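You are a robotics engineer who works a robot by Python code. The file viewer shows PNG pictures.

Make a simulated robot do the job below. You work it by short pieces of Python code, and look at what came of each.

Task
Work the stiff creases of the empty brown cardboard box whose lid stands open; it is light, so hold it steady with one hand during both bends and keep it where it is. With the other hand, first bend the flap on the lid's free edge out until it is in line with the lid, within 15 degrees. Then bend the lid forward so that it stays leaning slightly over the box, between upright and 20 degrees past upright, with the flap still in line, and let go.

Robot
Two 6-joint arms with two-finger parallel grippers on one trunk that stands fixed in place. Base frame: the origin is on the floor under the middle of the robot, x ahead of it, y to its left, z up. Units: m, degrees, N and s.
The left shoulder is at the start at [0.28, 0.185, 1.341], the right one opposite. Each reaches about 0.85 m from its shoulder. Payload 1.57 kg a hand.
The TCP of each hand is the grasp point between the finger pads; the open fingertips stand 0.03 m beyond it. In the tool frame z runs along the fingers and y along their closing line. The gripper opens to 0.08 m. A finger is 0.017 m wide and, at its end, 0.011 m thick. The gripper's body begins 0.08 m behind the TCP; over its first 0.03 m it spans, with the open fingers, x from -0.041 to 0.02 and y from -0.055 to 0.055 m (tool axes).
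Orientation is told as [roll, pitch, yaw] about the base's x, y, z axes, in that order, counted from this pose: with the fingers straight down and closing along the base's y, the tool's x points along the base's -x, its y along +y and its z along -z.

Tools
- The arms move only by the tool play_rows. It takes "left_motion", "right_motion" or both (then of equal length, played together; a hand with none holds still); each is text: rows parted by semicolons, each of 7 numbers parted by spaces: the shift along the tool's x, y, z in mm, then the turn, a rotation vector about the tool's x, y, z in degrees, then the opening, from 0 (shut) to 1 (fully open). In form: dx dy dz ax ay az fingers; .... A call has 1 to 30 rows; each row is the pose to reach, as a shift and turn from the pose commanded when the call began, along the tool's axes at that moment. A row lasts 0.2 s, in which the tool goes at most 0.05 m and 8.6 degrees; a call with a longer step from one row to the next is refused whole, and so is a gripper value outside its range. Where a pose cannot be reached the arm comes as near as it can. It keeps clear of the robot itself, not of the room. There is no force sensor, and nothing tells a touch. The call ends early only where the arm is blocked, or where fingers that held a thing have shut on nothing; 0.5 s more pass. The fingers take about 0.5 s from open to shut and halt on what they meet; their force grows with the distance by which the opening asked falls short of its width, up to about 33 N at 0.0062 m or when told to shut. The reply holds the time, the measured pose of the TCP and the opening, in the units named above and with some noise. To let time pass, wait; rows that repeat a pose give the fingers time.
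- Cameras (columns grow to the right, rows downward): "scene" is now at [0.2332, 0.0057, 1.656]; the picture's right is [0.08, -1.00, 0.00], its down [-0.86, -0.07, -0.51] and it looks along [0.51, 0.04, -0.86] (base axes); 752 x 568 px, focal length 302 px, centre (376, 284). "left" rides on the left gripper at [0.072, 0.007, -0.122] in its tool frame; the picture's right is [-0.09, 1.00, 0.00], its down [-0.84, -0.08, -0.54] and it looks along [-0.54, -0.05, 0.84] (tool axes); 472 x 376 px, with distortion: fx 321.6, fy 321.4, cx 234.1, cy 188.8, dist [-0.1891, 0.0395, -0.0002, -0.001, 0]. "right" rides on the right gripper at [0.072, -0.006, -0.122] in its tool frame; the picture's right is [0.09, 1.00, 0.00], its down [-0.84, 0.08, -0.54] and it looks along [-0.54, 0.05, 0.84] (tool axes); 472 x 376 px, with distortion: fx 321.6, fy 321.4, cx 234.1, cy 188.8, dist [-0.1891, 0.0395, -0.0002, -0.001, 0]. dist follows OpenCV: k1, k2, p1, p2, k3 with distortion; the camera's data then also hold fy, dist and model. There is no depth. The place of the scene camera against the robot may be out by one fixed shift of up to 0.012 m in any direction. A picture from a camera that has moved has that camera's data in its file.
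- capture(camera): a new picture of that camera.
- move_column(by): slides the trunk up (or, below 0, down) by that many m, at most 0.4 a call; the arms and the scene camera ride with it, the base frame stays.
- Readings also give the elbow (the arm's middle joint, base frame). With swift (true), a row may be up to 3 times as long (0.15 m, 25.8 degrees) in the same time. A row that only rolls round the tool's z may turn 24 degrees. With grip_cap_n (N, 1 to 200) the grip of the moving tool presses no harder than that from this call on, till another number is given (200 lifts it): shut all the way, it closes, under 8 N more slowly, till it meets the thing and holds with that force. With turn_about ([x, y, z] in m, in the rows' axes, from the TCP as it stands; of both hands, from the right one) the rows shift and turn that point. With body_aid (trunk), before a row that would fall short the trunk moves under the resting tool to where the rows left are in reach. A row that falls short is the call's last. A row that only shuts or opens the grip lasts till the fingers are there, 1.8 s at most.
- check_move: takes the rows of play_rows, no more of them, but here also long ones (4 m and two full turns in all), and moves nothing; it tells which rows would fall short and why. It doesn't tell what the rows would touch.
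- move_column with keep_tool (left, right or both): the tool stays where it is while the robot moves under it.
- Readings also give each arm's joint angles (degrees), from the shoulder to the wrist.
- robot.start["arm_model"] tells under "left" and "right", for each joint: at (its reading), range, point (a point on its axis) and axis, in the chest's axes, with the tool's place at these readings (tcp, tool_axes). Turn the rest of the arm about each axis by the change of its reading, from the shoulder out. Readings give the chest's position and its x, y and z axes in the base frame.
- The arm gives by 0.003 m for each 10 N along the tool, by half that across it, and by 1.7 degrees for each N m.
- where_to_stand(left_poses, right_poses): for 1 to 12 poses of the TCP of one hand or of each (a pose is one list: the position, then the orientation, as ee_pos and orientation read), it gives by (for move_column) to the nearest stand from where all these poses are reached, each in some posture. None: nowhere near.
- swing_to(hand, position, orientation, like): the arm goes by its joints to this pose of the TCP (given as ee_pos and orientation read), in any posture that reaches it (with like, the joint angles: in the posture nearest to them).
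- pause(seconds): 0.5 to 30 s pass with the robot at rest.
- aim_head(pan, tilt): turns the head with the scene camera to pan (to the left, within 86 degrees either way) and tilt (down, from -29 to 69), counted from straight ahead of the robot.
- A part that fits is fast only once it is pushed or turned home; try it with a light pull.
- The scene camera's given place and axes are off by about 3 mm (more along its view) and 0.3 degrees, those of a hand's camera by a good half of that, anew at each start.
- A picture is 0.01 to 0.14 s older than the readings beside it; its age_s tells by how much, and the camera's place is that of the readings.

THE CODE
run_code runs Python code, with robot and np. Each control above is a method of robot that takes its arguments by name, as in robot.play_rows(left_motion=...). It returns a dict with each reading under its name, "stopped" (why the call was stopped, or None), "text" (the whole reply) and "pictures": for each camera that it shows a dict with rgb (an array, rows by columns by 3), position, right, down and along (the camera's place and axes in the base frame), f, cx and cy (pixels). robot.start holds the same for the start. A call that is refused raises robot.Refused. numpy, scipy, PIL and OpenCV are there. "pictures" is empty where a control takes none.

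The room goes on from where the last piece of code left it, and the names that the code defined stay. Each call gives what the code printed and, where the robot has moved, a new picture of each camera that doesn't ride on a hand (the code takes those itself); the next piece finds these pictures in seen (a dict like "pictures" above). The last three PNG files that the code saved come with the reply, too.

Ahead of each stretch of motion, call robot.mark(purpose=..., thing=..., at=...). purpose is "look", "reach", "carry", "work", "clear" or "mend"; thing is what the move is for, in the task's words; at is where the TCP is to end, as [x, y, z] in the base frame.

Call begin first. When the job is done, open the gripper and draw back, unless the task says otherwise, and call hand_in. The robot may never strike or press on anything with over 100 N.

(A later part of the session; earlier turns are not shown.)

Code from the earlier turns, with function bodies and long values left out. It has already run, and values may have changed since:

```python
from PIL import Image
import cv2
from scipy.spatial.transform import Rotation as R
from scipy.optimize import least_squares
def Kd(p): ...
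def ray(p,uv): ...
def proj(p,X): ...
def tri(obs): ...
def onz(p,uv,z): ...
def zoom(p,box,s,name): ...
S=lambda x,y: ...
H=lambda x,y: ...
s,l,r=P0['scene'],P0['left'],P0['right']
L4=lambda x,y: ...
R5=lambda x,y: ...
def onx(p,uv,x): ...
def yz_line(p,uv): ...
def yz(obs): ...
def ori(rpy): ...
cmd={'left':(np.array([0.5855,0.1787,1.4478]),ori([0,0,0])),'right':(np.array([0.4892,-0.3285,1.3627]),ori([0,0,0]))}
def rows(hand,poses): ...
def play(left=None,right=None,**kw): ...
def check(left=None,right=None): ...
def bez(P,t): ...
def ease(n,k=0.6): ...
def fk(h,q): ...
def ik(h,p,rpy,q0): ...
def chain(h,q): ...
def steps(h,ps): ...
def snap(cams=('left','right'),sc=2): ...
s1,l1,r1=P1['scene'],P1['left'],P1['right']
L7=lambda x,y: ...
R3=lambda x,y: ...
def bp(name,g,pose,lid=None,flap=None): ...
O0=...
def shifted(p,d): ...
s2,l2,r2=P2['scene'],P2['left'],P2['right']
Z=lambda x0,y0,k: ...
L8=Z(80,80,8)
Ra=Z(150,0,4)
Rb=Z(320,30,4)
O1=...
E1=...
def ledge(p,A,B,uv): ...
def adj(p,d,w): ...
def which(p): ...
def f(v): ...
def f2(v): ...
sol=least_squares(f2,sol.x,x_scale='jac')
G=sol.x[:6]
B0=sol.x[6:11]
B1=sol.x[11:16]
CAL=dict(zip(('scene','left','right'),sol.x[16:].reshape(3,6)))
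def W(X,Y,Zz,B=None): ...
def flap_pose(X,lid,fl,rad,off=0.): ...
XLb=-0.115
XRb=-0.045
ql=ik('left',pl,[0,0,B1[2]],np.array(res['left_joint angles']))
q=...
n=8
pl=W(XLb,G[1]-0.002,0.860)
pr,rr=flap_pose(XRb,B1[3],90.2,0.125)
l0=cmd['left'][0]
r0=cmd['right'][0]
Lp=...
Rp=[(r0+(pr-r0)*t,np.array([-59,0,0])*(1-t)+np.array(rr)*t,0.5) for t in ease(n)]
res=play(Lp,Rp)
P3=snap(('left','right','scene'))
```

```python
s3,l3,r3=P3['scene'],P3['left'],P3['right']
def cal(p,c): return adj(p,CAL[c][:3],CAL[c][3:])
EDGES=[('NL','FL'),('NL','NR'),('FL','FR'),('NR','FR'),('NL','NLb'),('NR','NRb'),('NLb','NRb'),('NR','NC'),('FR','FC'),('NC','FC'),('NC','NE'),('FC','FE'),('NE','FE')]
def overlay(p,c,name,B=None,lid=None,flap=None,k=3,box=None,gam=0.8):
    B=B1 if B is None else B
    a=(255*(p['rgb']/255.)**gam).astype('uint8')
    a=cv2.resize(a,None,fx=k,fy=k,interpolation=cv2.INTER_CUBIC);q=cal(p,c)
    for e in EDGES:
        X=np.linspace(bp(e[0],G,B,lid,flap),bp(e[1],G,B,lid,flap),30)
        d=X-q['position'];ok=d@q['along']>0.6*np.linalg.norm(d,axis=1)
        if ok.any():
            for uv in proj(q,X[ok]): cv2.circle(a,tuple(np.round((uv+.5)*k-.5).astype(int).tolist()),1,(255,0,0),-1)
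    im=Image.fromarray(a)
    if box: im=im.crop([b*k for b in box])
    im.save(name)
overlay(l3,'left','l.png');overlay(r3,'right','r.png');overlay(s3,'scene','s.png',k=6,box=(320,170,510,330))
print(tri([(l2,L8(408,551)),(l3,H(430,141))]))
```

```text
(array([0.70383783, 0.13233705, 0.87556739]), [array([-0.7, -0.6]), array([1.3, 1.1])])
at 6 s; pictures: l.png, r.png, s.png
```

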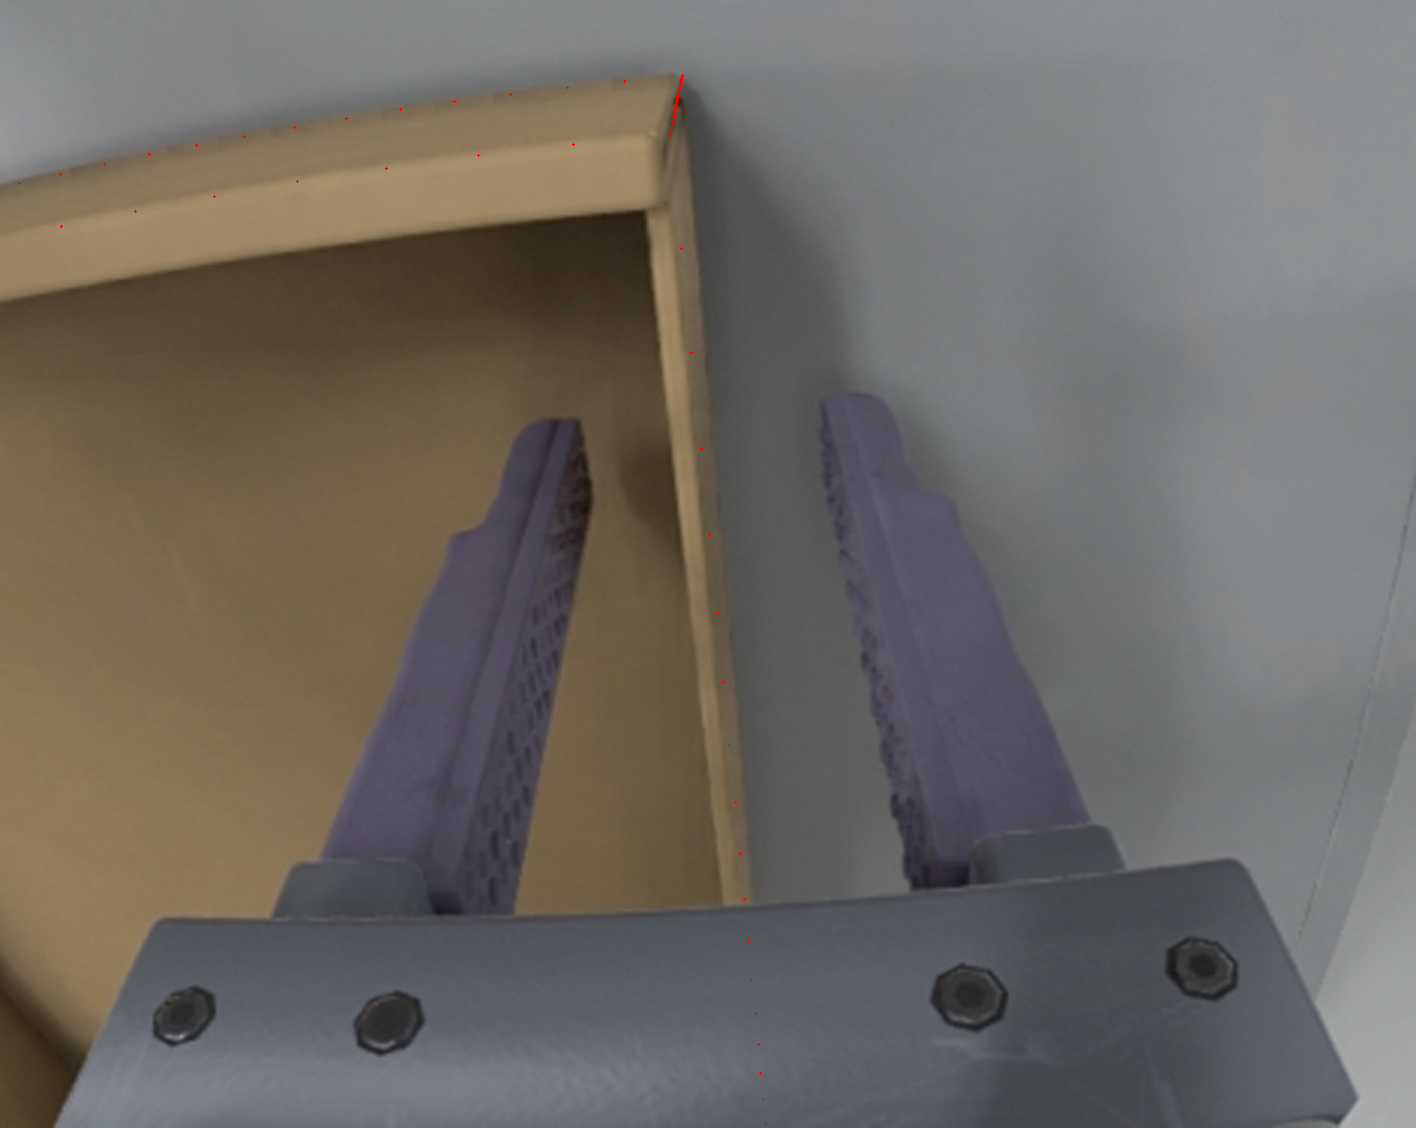

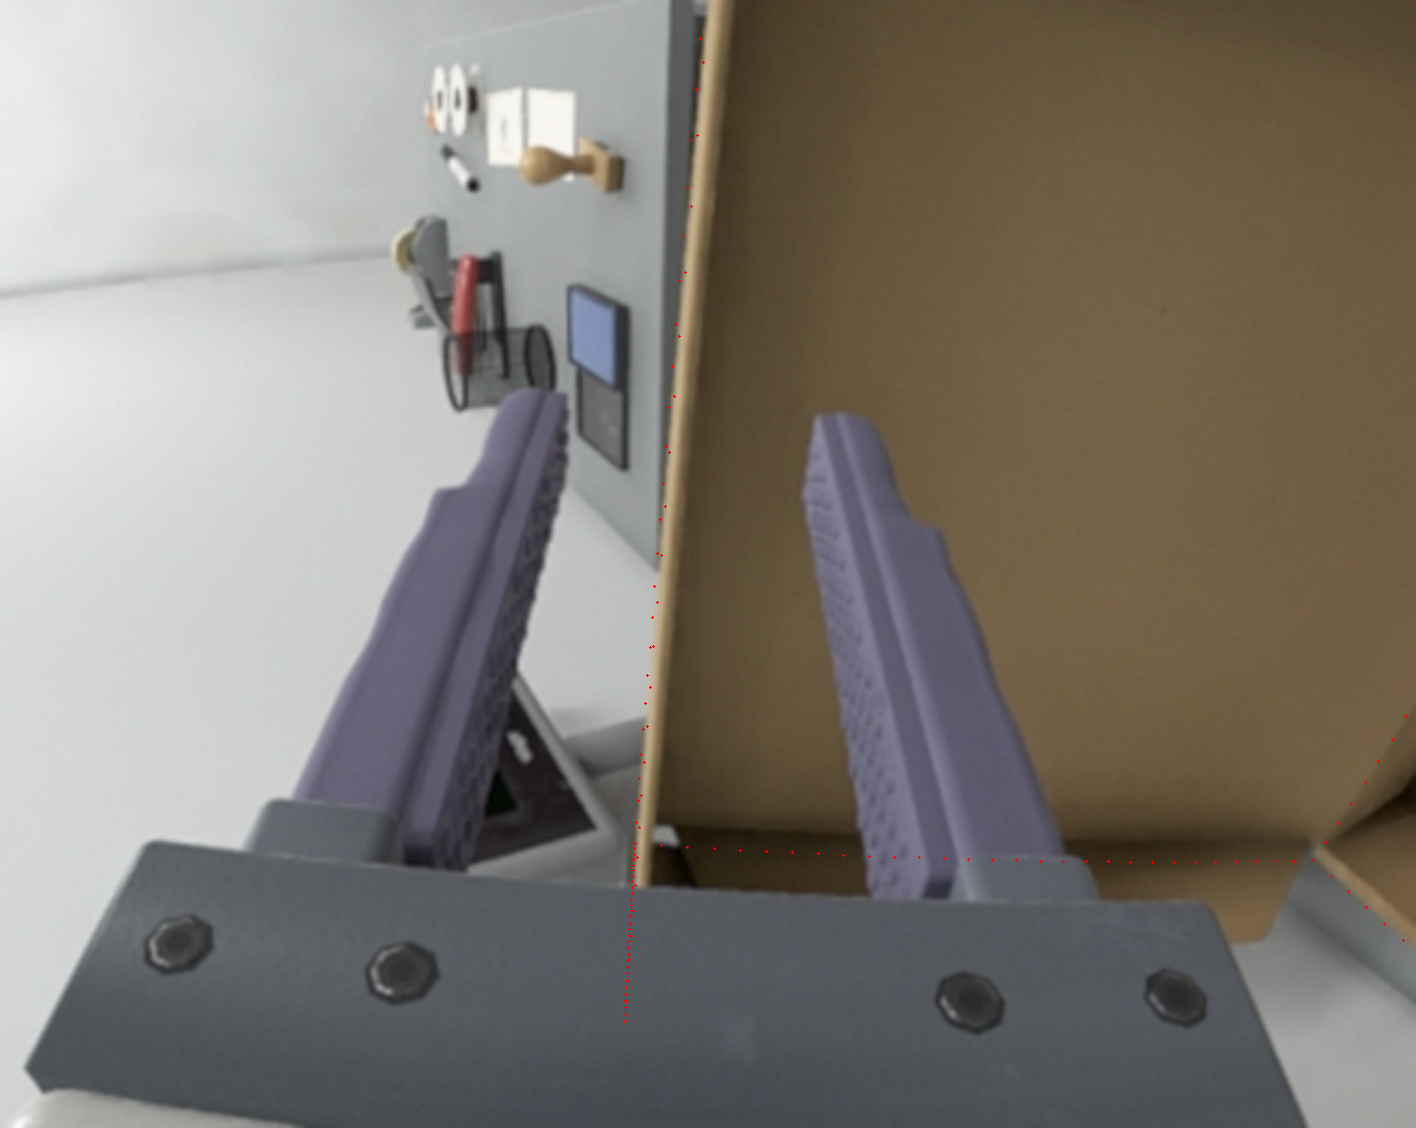

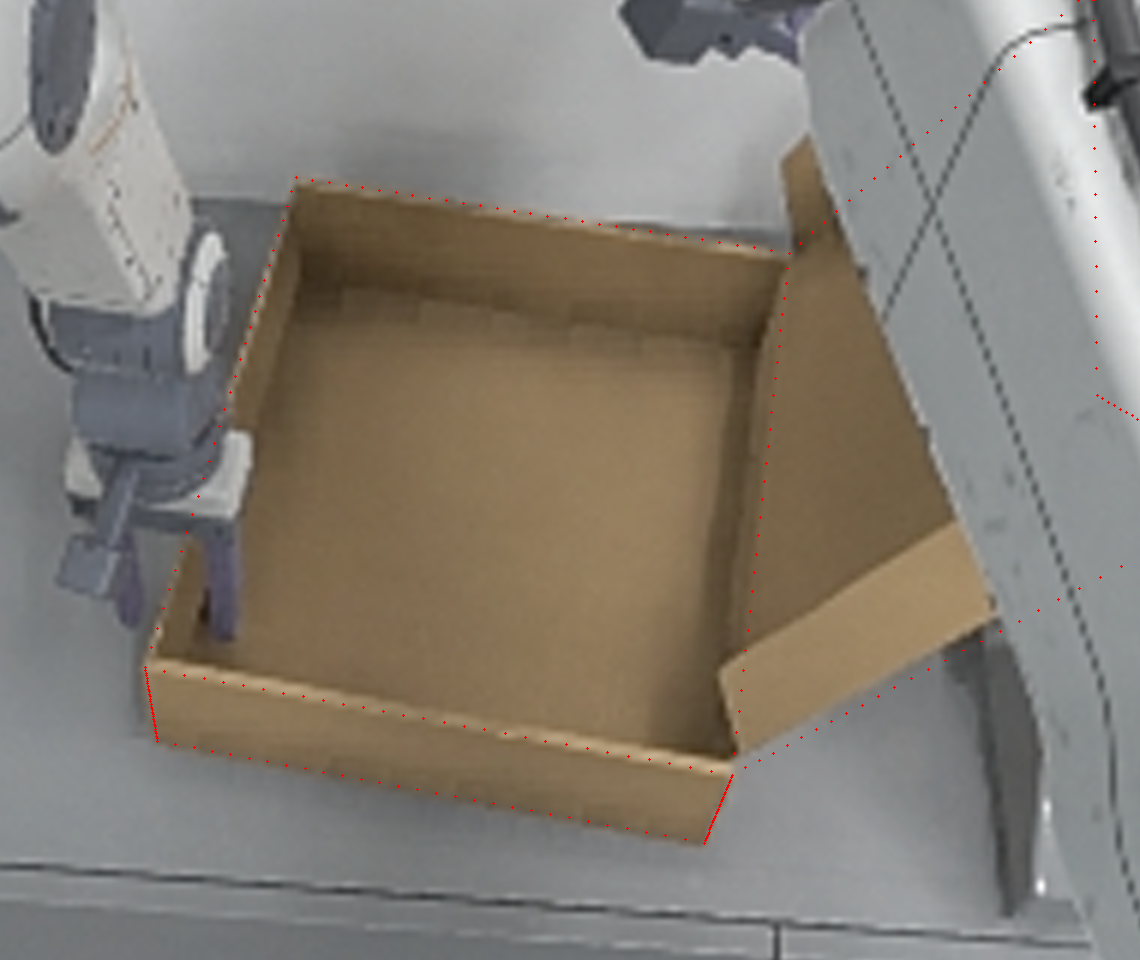

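```python
def tcp_from_cam(p,p0,t0):
    M0=np.array([p0['right'],p0['down'],p0['along']]).T;M=np.array([p['right'],p['down'],p['along']]).T
    D=M@M0.T
    return (p['position']+D@(np.array(t0)-p0['position'])).round(4),R.from_matrix(D).as_euler('xyz',degrees=True).round(2)
T0={'left':[0.5855,0.1787,1.4478],'right':[0.4892,-0.3285,1.3627]}
print(tcp_from_cam(l3,l,T0['left']),tcp_from_cam(r3,r,T0['right']))
LID=B1[3]+0.25;LL=G[4]-0.0012;ZH=G[3]+G[2]
def flap_pose(X,lid,fl,rad,off=0.):
    a=np.radians(lid);b=np.radians(lid+fl)
    y=LL*np.sin(a)+rad*np.sin(b)+off*np.cos(b);z=ZH+LL*np.cos(a)+rad*np.cos(b)-off*np.sin(b)
    return W(X,y,z),[-(lid+fl),0,B1[2]]
RAD=0.052
pg,rg=flap_pose(XRb,LID,90,RAD)
n=5;r0=cmd['right'][0]
Lp=[(pl,[0,0,B1[2]],g) for g in (0.3,0.15,0.0,0,0)]
Rp=[(r0+(pg-r0)*t,rg,0.5-0.25*t) for t in ease(n)]
robot.mark(purpose='reach',thing='flap on the lid (right hand), while the left hand grips the cardboard box',at=[float(v) for v in pg])
res=play(Lp,Rp,grip_cap_n=22)
P4=snap(('left','right','scene'))
overlay(P4['left'],'left','l.png',k=2);overlay(P4['right'],'right','r.png',k=2)
print(tcp_from_cam(P4['right'],r,T0['right']))
```

```text
(array([0.7529, 0.1288, 0.8607]), array([ 0.27,  0.1 , -6.51])) (array([ 0.7865, -0.1898,  1.199 ]), array([-62.93,  -0.04,  -6.95]))
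left aim [0.7534 0.1286 0.86  ] [ 0.  0. -7.]
right aim [ 0.7768 -0.2537  1.1661] [-63.2   0.   -7. ]
stopped None
time_s: 7.5
left_ee_pos: [0.7553, 0.1295, 0.8604]
left_orientation: [0.1, 0.1, -7.3]
left_grip_width: 0.0027
left_joint angles: [-6.8, 84.1, 0.0, 72.8, -0.2, 23.1, -0.3]
left_elbow: [0.608, 0.1455, 1.3405]
right_ee_pos: [0.7764, -0.2545, 1.1655]
right_orientation: [-63.1, 0.1, -7.0]
right_grip_width: 0.0194
right_joint angles: [-14.0, 63.6, 0.0, 72.9, -56.8, 83.8, 49.7]
right_elbow: [0.5812, -0.1099, 1.4533]
left joints allow a turn about the tool's z of: [170.0, -170.0]
right joints allow a turn about the tool's z of: [120.0, -220.0]
trunk travel left (down, up): [-0.936, 0.054]
chest position: [0.2801, 0.0006, 1.3413]
chest axes: [[1.0, 0.0, -0.0001], [0.0, 1.0, 0.0], [0.0001, 0.0, 1.0]]
head pan, tilt: [4.5, 59.5]
(array([ 0.7771, -0.2541,  1.1648]), array([-63.06,   0.13,  -7.01]))
at 8 s; pictures: scene, l.png, r.png
```

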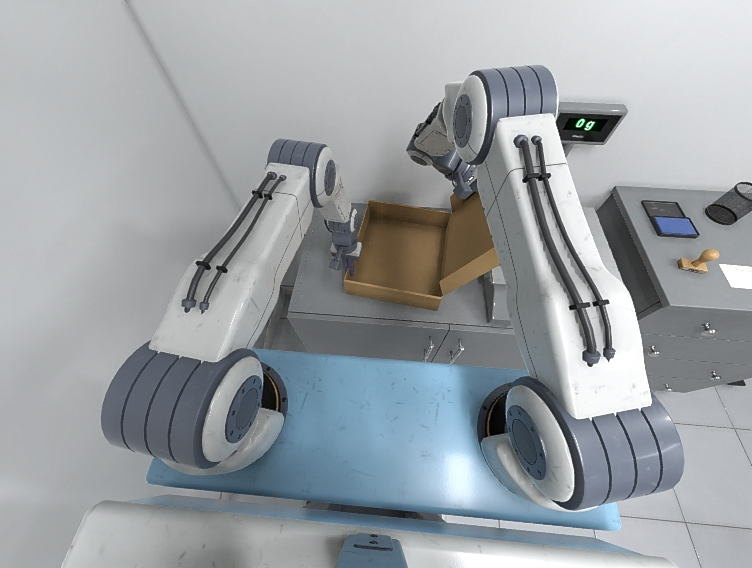

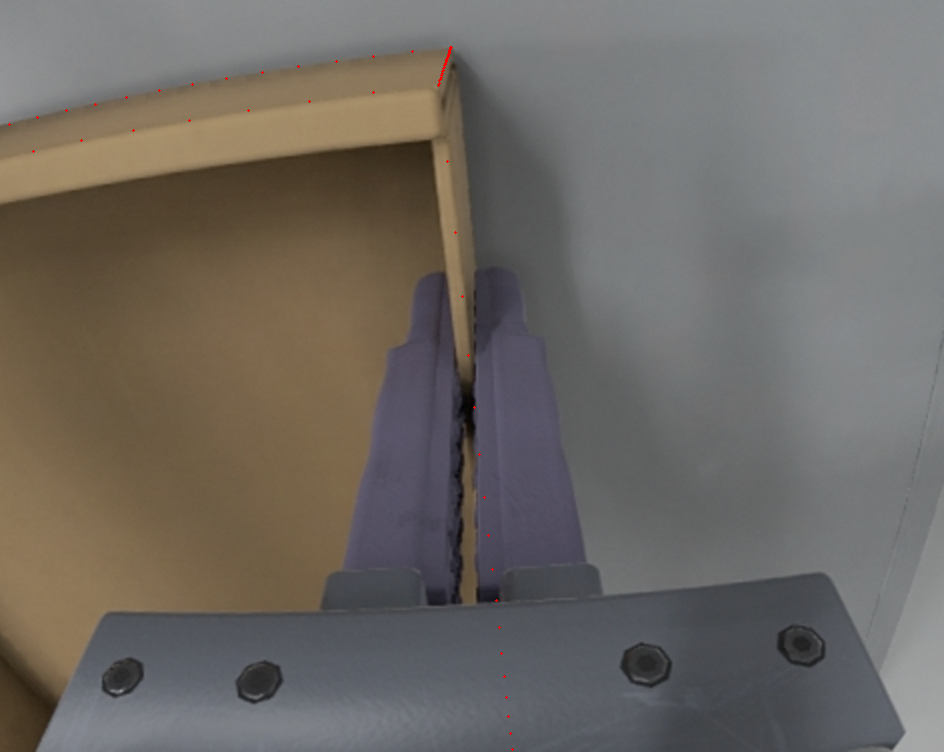

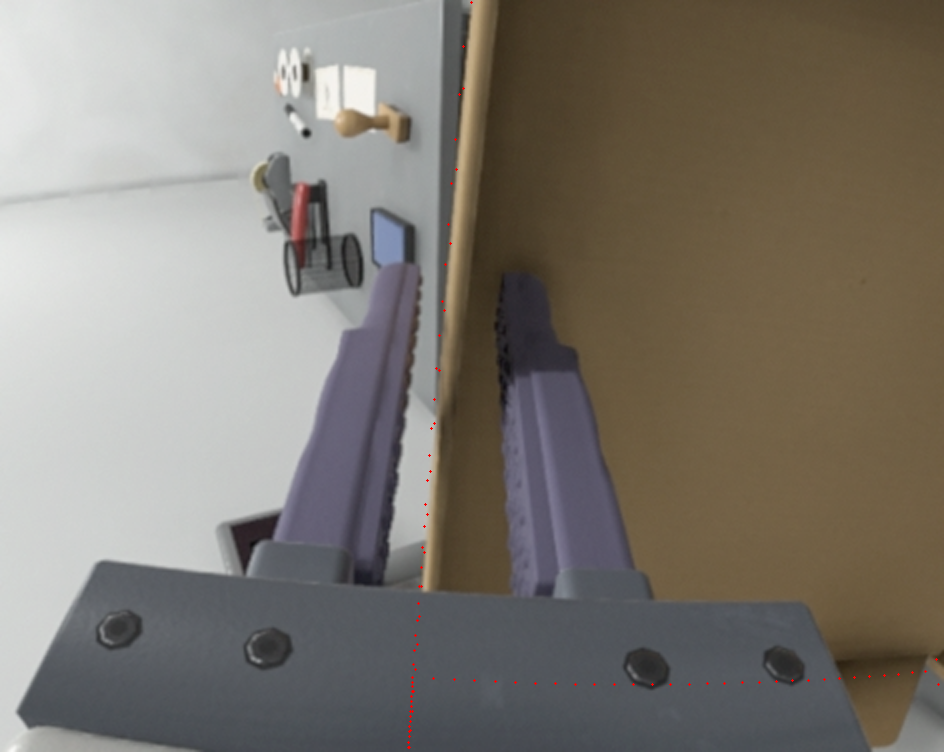

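```python
LL=G[4]-0.0006
pg,rg=flap_pose(XRb,LID,90,RAD)
res=play(right=[(cmd['right'][0],rg,0.0)],grip_cap_n=20)
n=18
Rp=[(*flap_pose(XRb,LID,90-110*t,RAD),0.0) for t in ease(n)]
print(steps('right',Rp))
robot.mark(purpose='work',thing='flap on the lid: bend it out in line with the lid',at=[float(v) for v in Rp[-1][0]])
if 0.0005<res['right_grip_width']<0.006:
    res=play(right=Rp)
P5=snap(('left','right','scene'))
overlay(P5['left'],'left','l.png',k=2,flap=-20);overlay(P5['right'],'right','r.png',k=2,flap=-20)
overlay(P5['scene'],'scene','s.png',k=4,box=(320,100,600,330),flap=-20)
print(tcp_from_cam(P5['right'],r,T0['right']))
```

```text
right aim [ 0.7768 -0.2537  1.1661] [-63.2   0.   -7. ]
stopped None
time_s: 9.1
left_ee_pos: [0.7552, 0.1296, 0.8604]
left_orientation: [0.0, 0.1, -7.4]
left_grip_width: 0.0028
left_joint angles: [-6.8, 84.1, 0.0, 72.8, 0.0, 23.1, -0.5]
left_elbow: [0.608, 0.1455, 1.3405]
right_ee_pos: [0.777, -0.2539, 1.1681]
right_orientation: [-63.5, -0.2, -7.0]
right_grip_width: 0.002
right_joint angles: [-14.1, 63.7, 0.0, 72.7, -57.0, 84.1, 49.8]
right_elbow: [0.5812, -0.1099, 1.4533]
right joints allow a turn about the tool's z of: [120.0, -220.0]
trunk travel left (down, up): [-0.936, 0.054]
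chest position: [0.2799, 0.0006, 1.3414]
chest axes: [[1.0, 0.0, 0.0001], [0.0, 1.0, 0.0], [-0.0001, 0.0, 1.0]]
head pan, tilt: [4.5, 59.5]
(np.float64(0.007183882088758899), np.float64(7.921810699588482))
right aim [ 0.7664 -0.3376  1.1788] [46.8  0.  -7. ]
stopped None
time_s: 13.5
left_ee_pos: [0.7546, 0.1298, 0.8597]
left_orientation: [0.0, 0.1, -7.3]
left_grip_width: 0.0028
left_joint angles: [-6.6, 84.1, 0.0, 72.9, -0.1, 23.1, -0.5]
left_elbow: [0.6096, 0.1461, 1.3411]
right_ee_pos: [0.7672, -0.3415, 1.1802]
right_orientation: [44.7, -0.2, -7.3]
right_grip_width: 0.0032
right_joint angles: [33.9, 59.7, 0.0, 64.9, 39.6, 81.5, -42.1]
right_elbow: [0.5305, -0.353, 1.4795]
right joints allow a turn about the tool's z of: [210.0, -130.0]
trunk travel left (down, up): [-0.936, 0.054]
chest position: [0.28, 0.0005, 1.3413]
chest axes: [[1.0, 0.0, 0.0], [0.0, 1.0, 0.0001], [0.0, -0.0001, 1.0]]
head pan, tilt: [4.5, 59.5]
(array([ 0.7686, -0.34  ,  1.181 ]), array([44.69, -0.32, -7.3 ]))
at 14 s; pictures: scene, l.png, r.png, s.png
```

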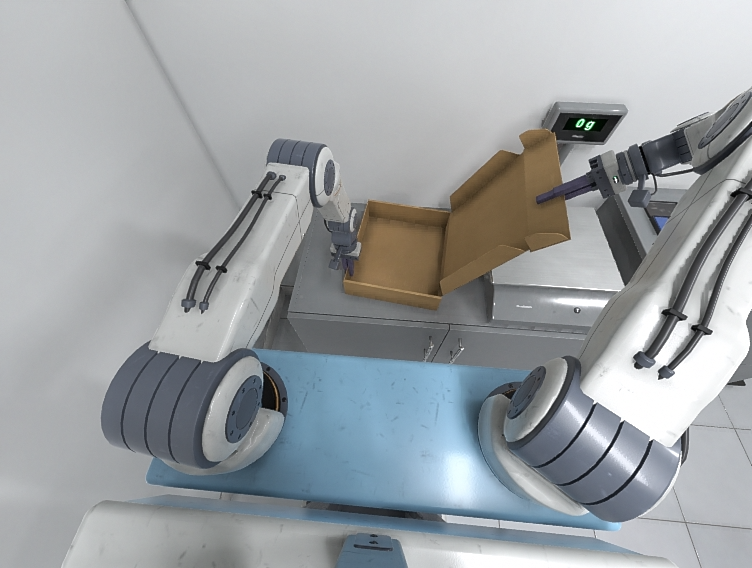

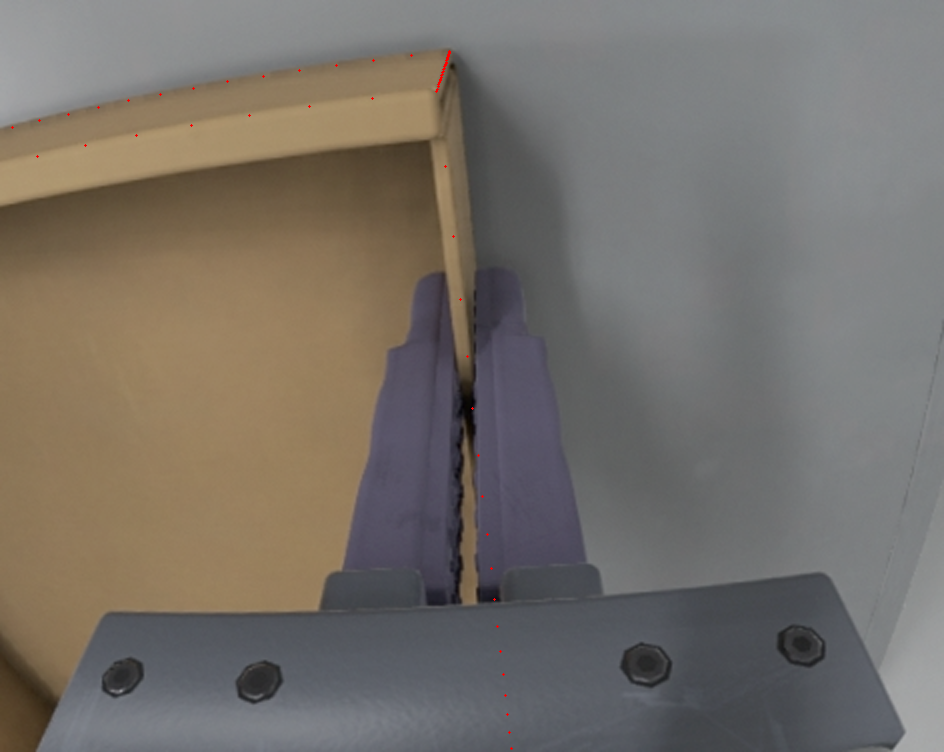

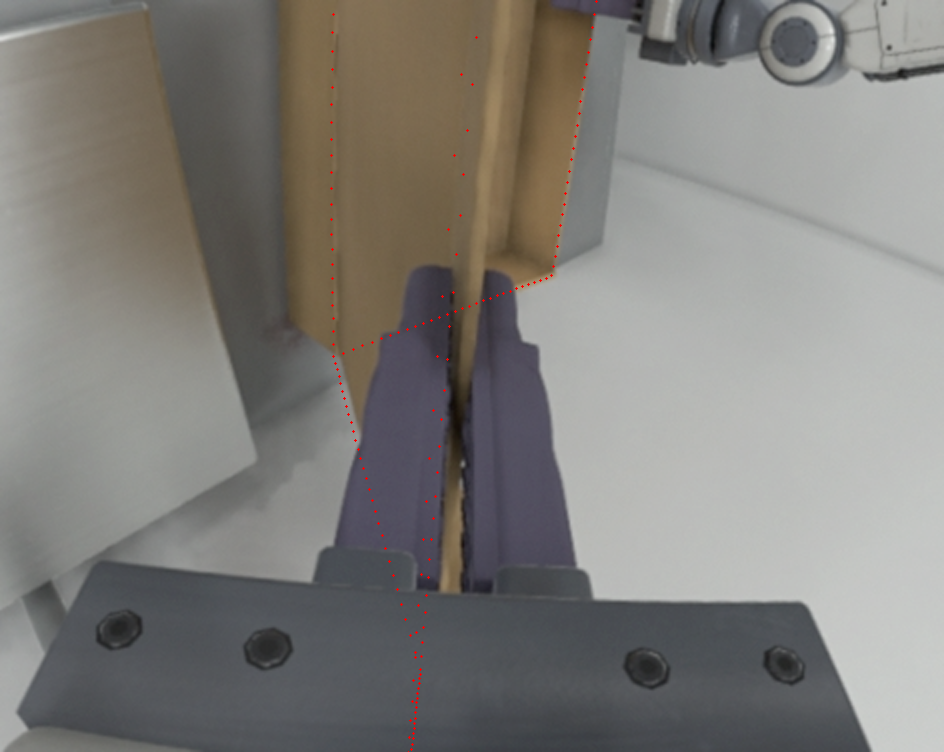

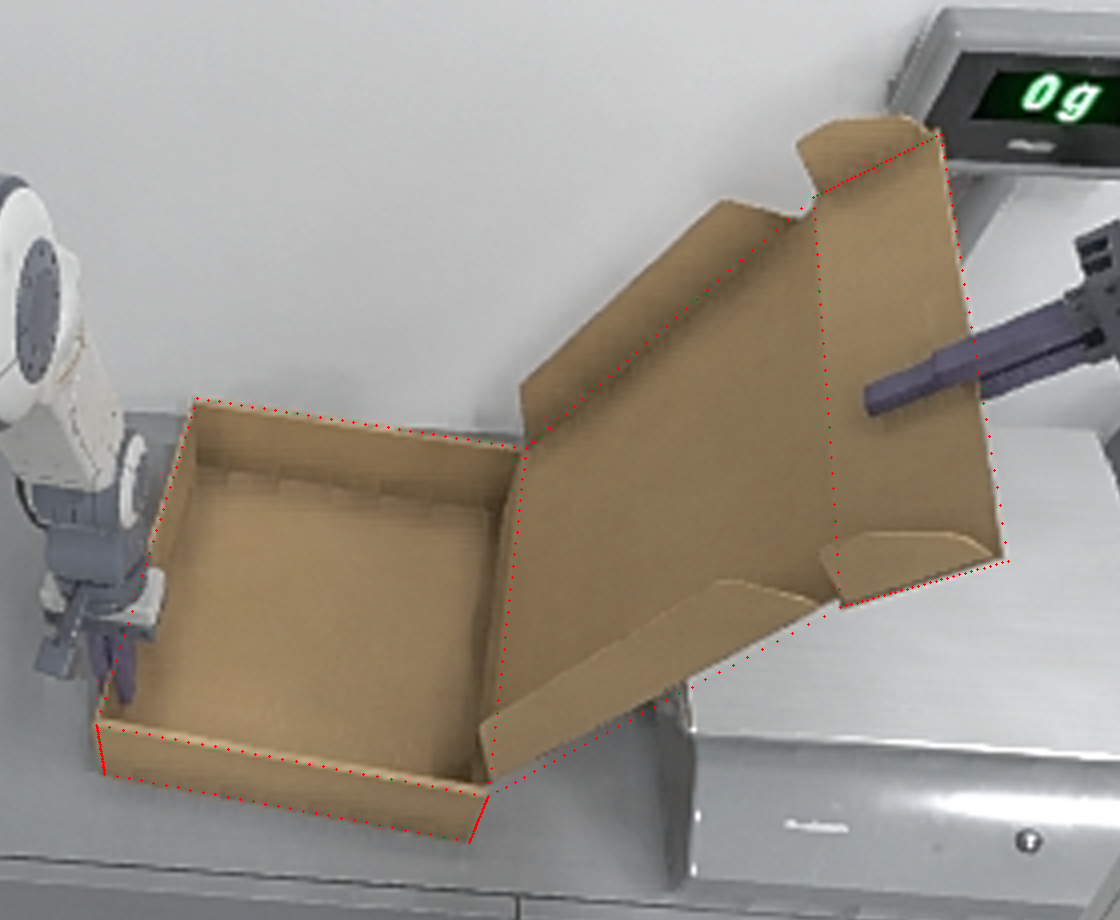

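```python
n=4
Rp=[(*flap_pose(XRb,LID,-20+20*t,RAD),g) for t,g in zip(ease(n),(0.08,0.25,0.5,0.6))]
robot.mark(purpose='work',thing='flap on the lid: ease off so that it settles in line',at=[float(v) for v in Rp[-1][0]])
res=play(right=Rp)
import time;time.sleep(0.5)
P6=snap(('left','right','scene'))
overlay(P6['right'],'right','r.png',k=2,flap=0)
overlay(P6['scene'],'scene','s.png',k=4,box=(320,100,600,330),flap=0)
print(tcp_from_cam(P6['right'],r,T0['right']))
```

```text
right aim [ 0.7682 -0.3233  1.1896] [26.8  0.  -7. ]
stopped None
time_s: 14.7
left_ee_pos: [0.7544, 0.1287, 0.8602]
left_orientation: [0.0, 0.1, -7.3]
left_grip_width: 0.0028
left_joint angles: [-6.8, 84.1, 0.0, 72.7, 0.0, 23.2, -0.4]
left_elbow: [0.6098, 0.1458, 1.3415]
right_ee_pos: [0.7677, -0.3255, 1.1887]
right_orientation: [27.2, 0.0, -7.2]
right_grip_width: 0.0484
right_joint angles: [27.0, 49.6, 0.0, 75.1, 27.6, 67.7, -33.2]
right_elbow: [0.5206, -0.3075, 1.527]
right joints allow a turn about the tool's z of: [200.0, -140.0]
trunk travel left (down, up): [-0.936, 0.054]
chest position: [0.2801, 0.0006, 1.3413]
chest axes: [[1.0, -0.0001, 0.0], [0.0001, 1.0, 0.0], [0.0, 0.0, 1.0]]
head pan, tilt: [4.5, 59.5]
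(array([ 0.7692, -0.3241,  1.1903]), array([27.12,  0.15, -7.14]))
at 15 s; pictures: scene, l.png, r.png, s.png
```

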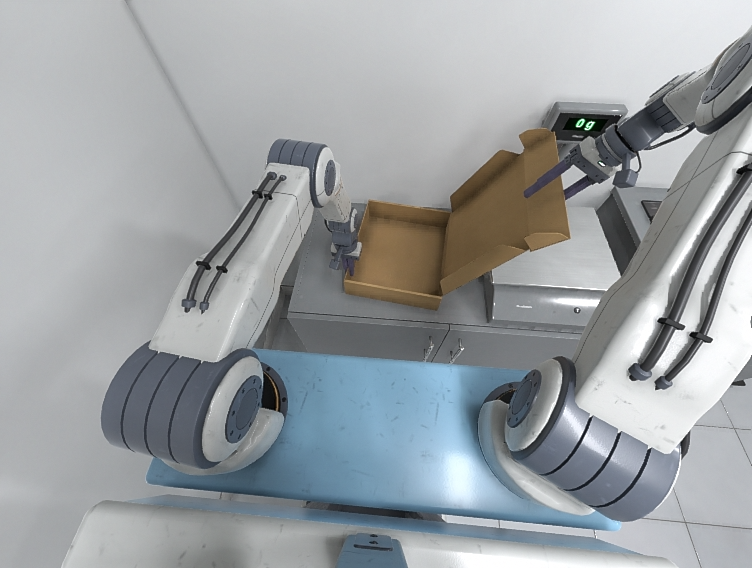

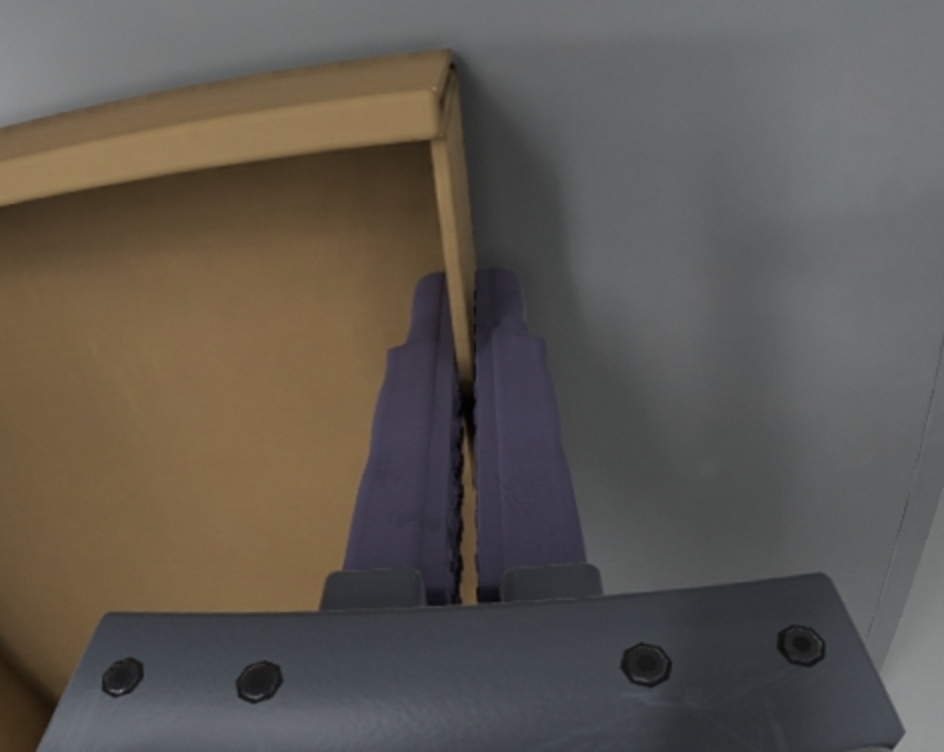

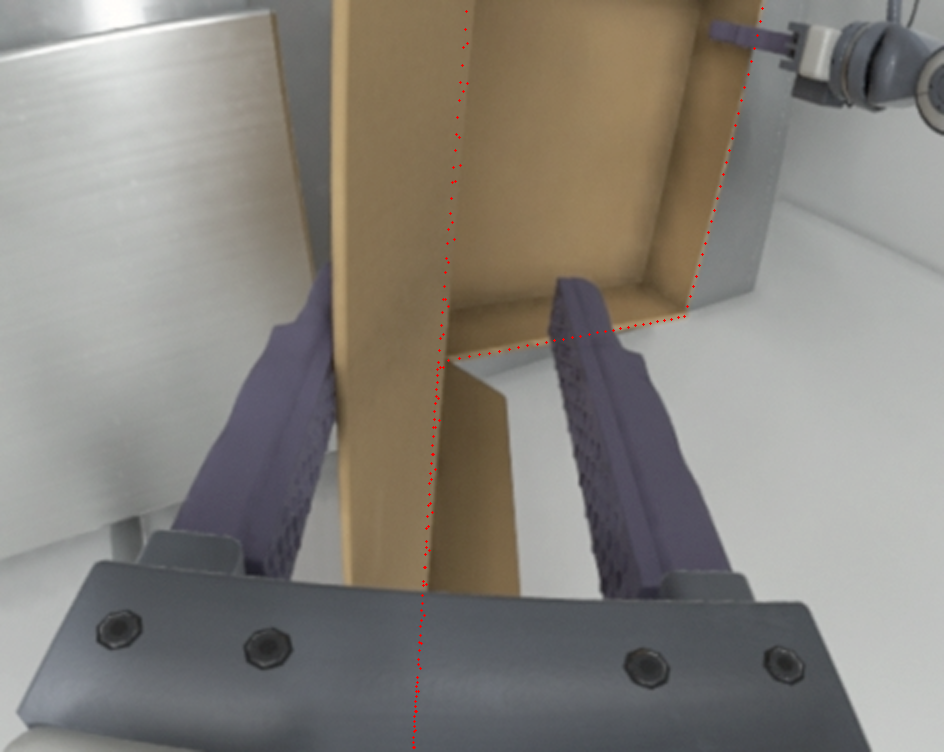

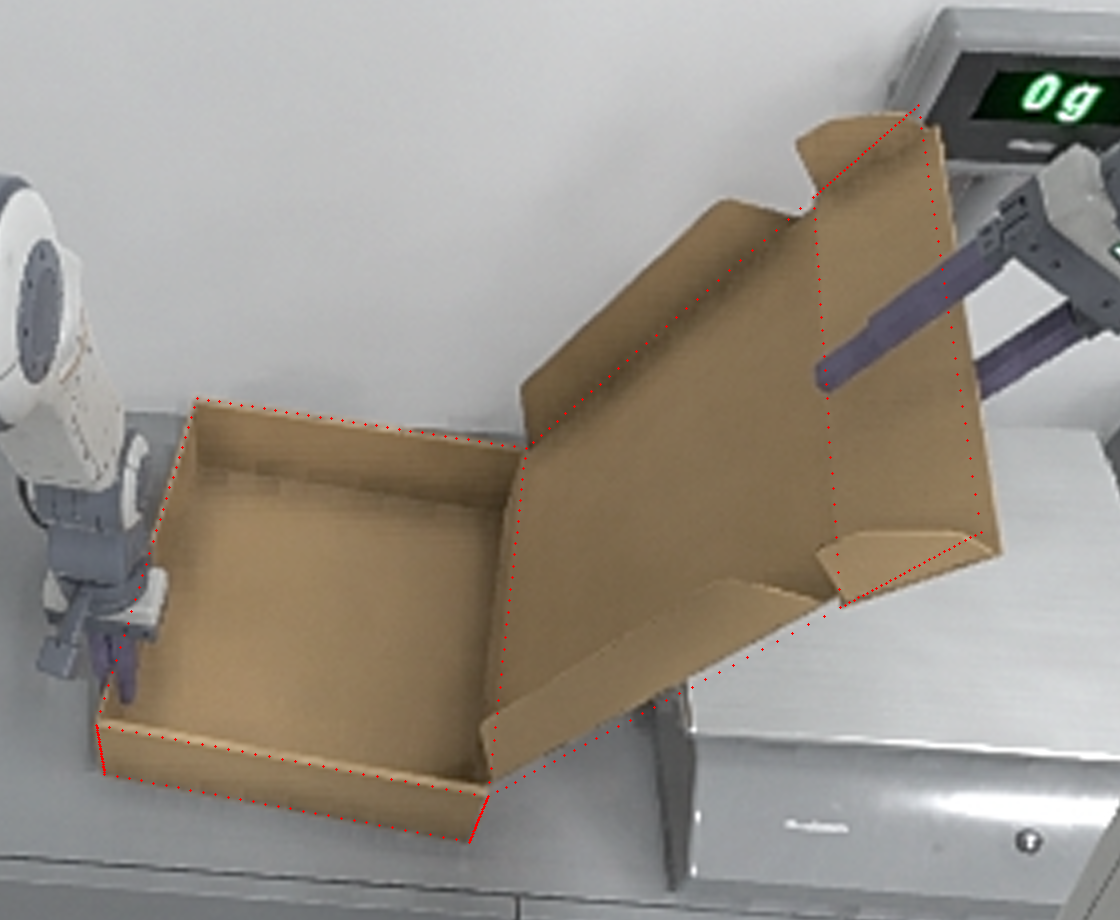

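```python
S4=Z(320,100,4)
def fit_angles(pts,edges,x0):
    def ff(v):
        o=[]
        for n_,p,c,uv in pts:o+=list(proj(cal(p,c),bp(n_,G,B1,*v))[0]-uv)
        for (a,b),p,c,uv in edges:o.append(ledge(cal(p,c),bp(a,G,B1,*v),bp(b,G,B1,*v),uv)*0.5)
        return o
    so=least_squares(ff,x0);return so.x.round(1),so.fun.round(1)
s6=P6['scene']
print(fit_angles([('NE',s6,'scene',S4(1001,553)),('FE',s6,'scene',S4(939,126)),('NC',s6,'scene',S4(842,607))],[(('NE','FE'),P6['right'],'right',H(331,150))],[-27,-14]))
p_,r_=flap_pose(XRb,LID,2.0,RAD)
robot.mark(purpose='work',thing='flap on the lid: pinch it straight in line with the lid',at=[float(v) for v in p_])
res=play(right=[(p_,r_,0.3),(p_,r_,0.0)],grip_cap_n=28)
P7=snap(('left','right','scene'))
overlay(P7['right'],'right','r.png',k=2,flap=0)
overlay(P7['scene'],'scene','s.png',k=4,box=(320,100,600,330),flap=0)
print(tcp_from_cam(P7['right'],r,T0['right']))
```

```text
(array([-27.1, -14.9]), array([ 0.8,  0.1, -0.5,  0.1, -0.2,  0.2,  0.1]))
right aim [ 0.7684 -0.3216  1.1904] [24.8  0.  -7. ]
stopped None
time_s: 16.5
left_ee_pos: [0.7544, 0.1289, 0.8602]
left_orientation: [0.0, 0.1, -7.3]
left_grip_width: 0.0028
left_joint angles: [-6.8, 84.1, 0.0, 72.8, 0.0, 23.2, -0.5]
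left_elbow: [0.6098, 0.1458, 1.3415]
right_ee_pos: [0.7673, -0.3226, 1.1904]
right_orientation: [25.0, 0.0, -7.3]
right_grip_width: 0.0021
right_joint angles: [26.0, 48.6, 0.0, 76.2, 25.9, 66.0, -31.8]
right_elbow: [0.5222, -0.3019, 1.5304]
right joints allow a turn about the tool's z of: [200.0, -140.0]
trunk travel left (down, up): [-0.936, 0.054]
chest position: [0.2801, 0.0006, 1.3413]
chest axes: [[1.0, 0.0, -0.0001], [0.0, 1.0, 0.0], [0.0001, 0.0, 1.0]]
head pan, tilt: [4.5, 59.5]
(array([ 0.7697, -0.3228,  1.1902]), array([24.98, -0.04, -7.22]))
at 16 s; pictures: scene, l.png, r.png, s.png
```

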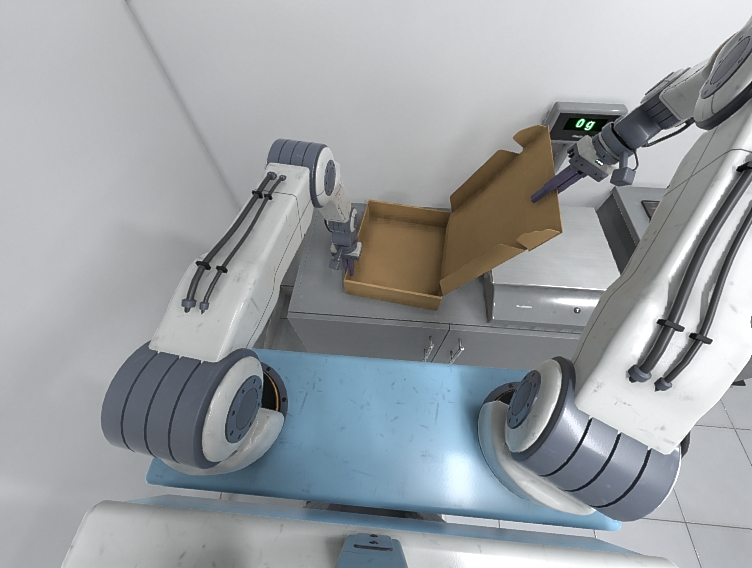

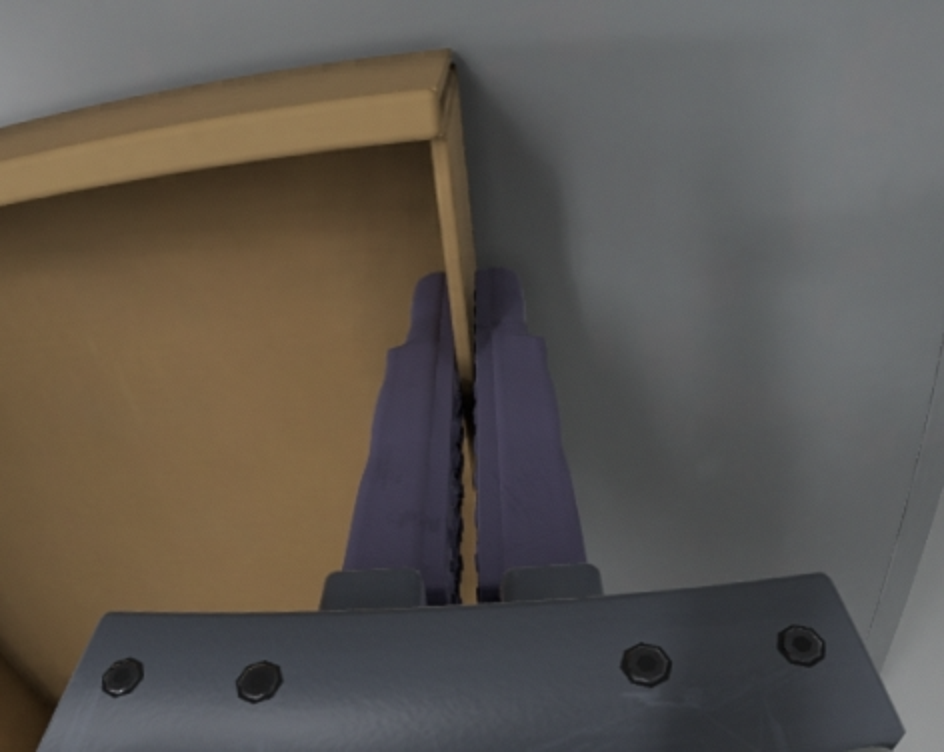

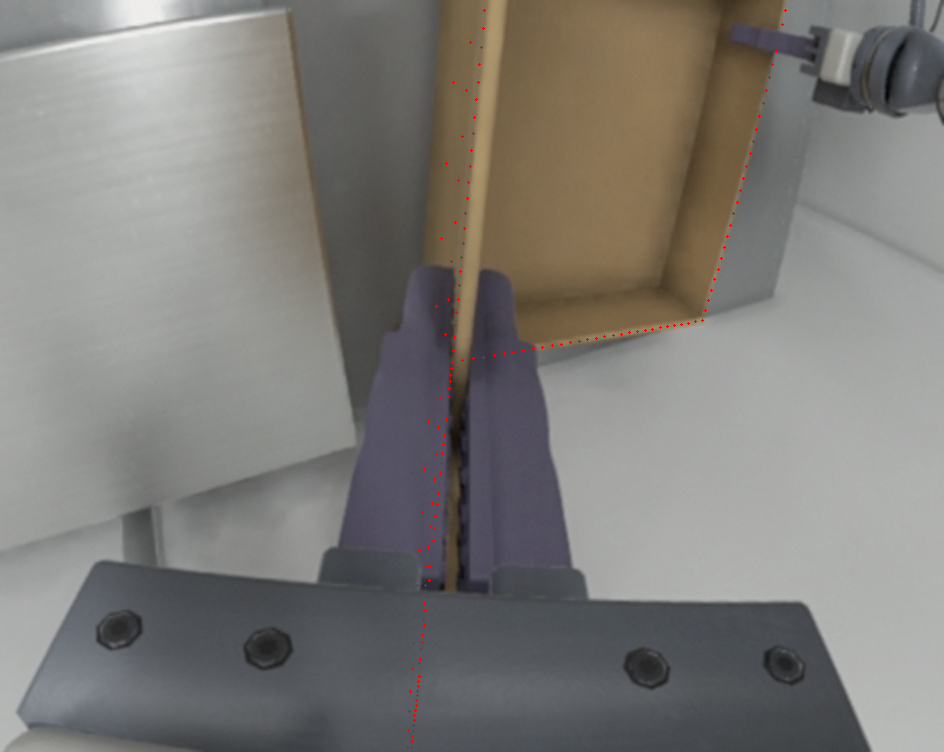

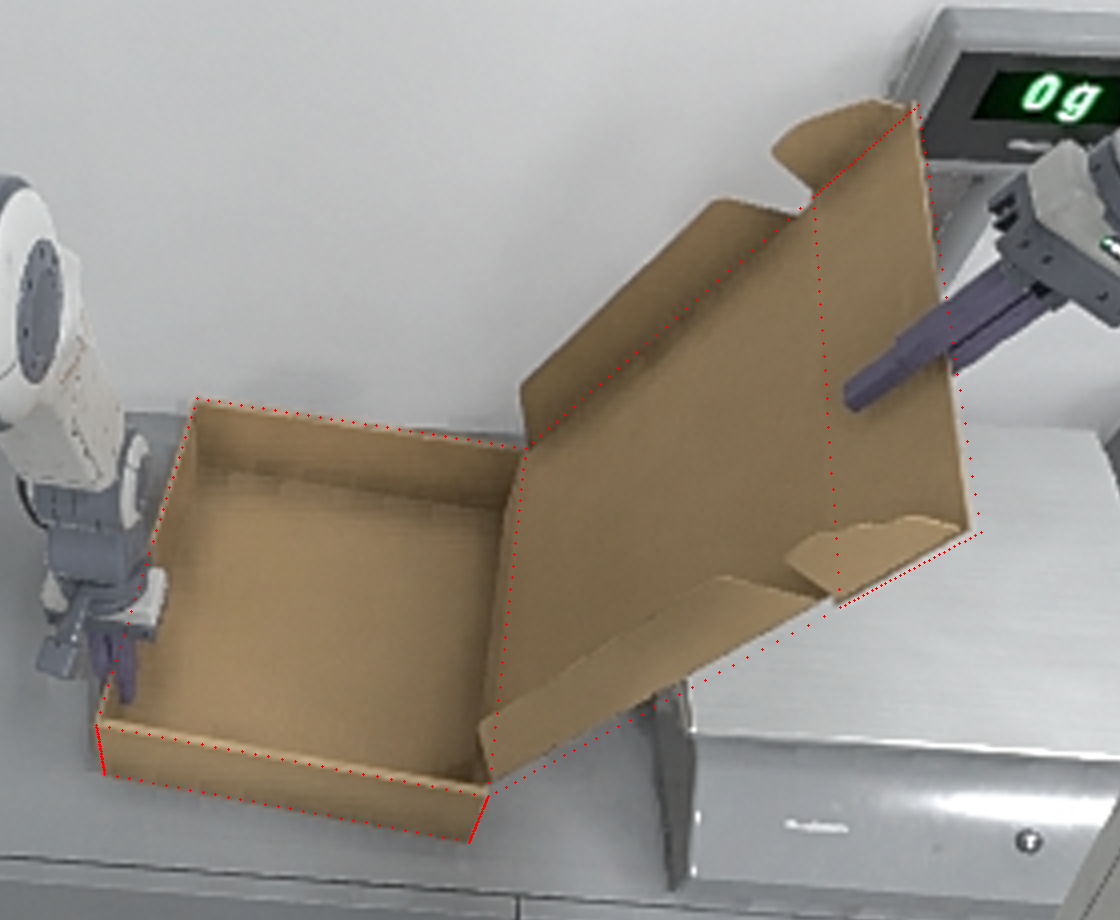

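```python
n=11
Rp=[(*flap_pose(XRb,LID+(11-LID)*t,2-1.5*t,RAD+0.0005*t),0.0) for t in ease(n,0.8)]
print(steps('right',Rp));check(right=Rp)
robot.mark(purpose='work',thing='lid of the cardboard box: bend it forward past upright',at=[float(v) for v in Rp[-1][0]])
res=play(right=Rp)
P8=snap(('left','right','scene'))
overlay(P8['right'],'right','r.png',k=2,lid=11,flap=0)
overlay(P8['scene'],'scene','s.png',k=4,box=(300,70,580,330),lid=11,flap=0)
print(tcp_from_cam(P8['right'],r,T0['right']))
```

```text
(np.float64(0.02889488828311748), np.float64(4.605908717077916))
every row is in reach
right aim [ 0.7955 -0.1018  1.2208] [-11.5   0.   -7. ]
stopped None
time_s: 19.2
left_ee_pos: [0.7544, 0.129, 0.8602]
left_orientation: [0.0, 0.0, -7.4]
left_grip_width: 0.0028
left_joint angles: [-6.7, 84.1, 0.0, 73.0, 0.1, 22.9, -0.7]
left_elbow: [0.6098, 0.1458, 1.3415]
right_ee_pos: [0.7955, -0.1006, 1.2213]
right_orientation: [-11.5, 0.0, -7.3]
right_grip_width: 0.0021
right_joint angles: [-13.9, 46.0, 0.0, 71.4, -11.7, 67.2, 26.2]
right_elbow: [0.5313, -0.1235, 1.5431]
right joints allow a turn about the tool's z of: [140.0, -190.0]
trunk travel left (down, up): [-0.936, 0.054]
chest position: [0.2802, 0.0006, 1.3413]
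chest axes: [[1.0, 0.0, -0.0001], [0.0, 1.0, 0.0], [0.0001, 0.0, 1.0]]
head pan, tilt: [4.5, 59.5]
(array([ 0.7952, -0.0996,  1.2207]), array([-11.43,  -0.11,  -7.26]))
at 19 s; pictures: scene, l.png, r.png, s.png
```

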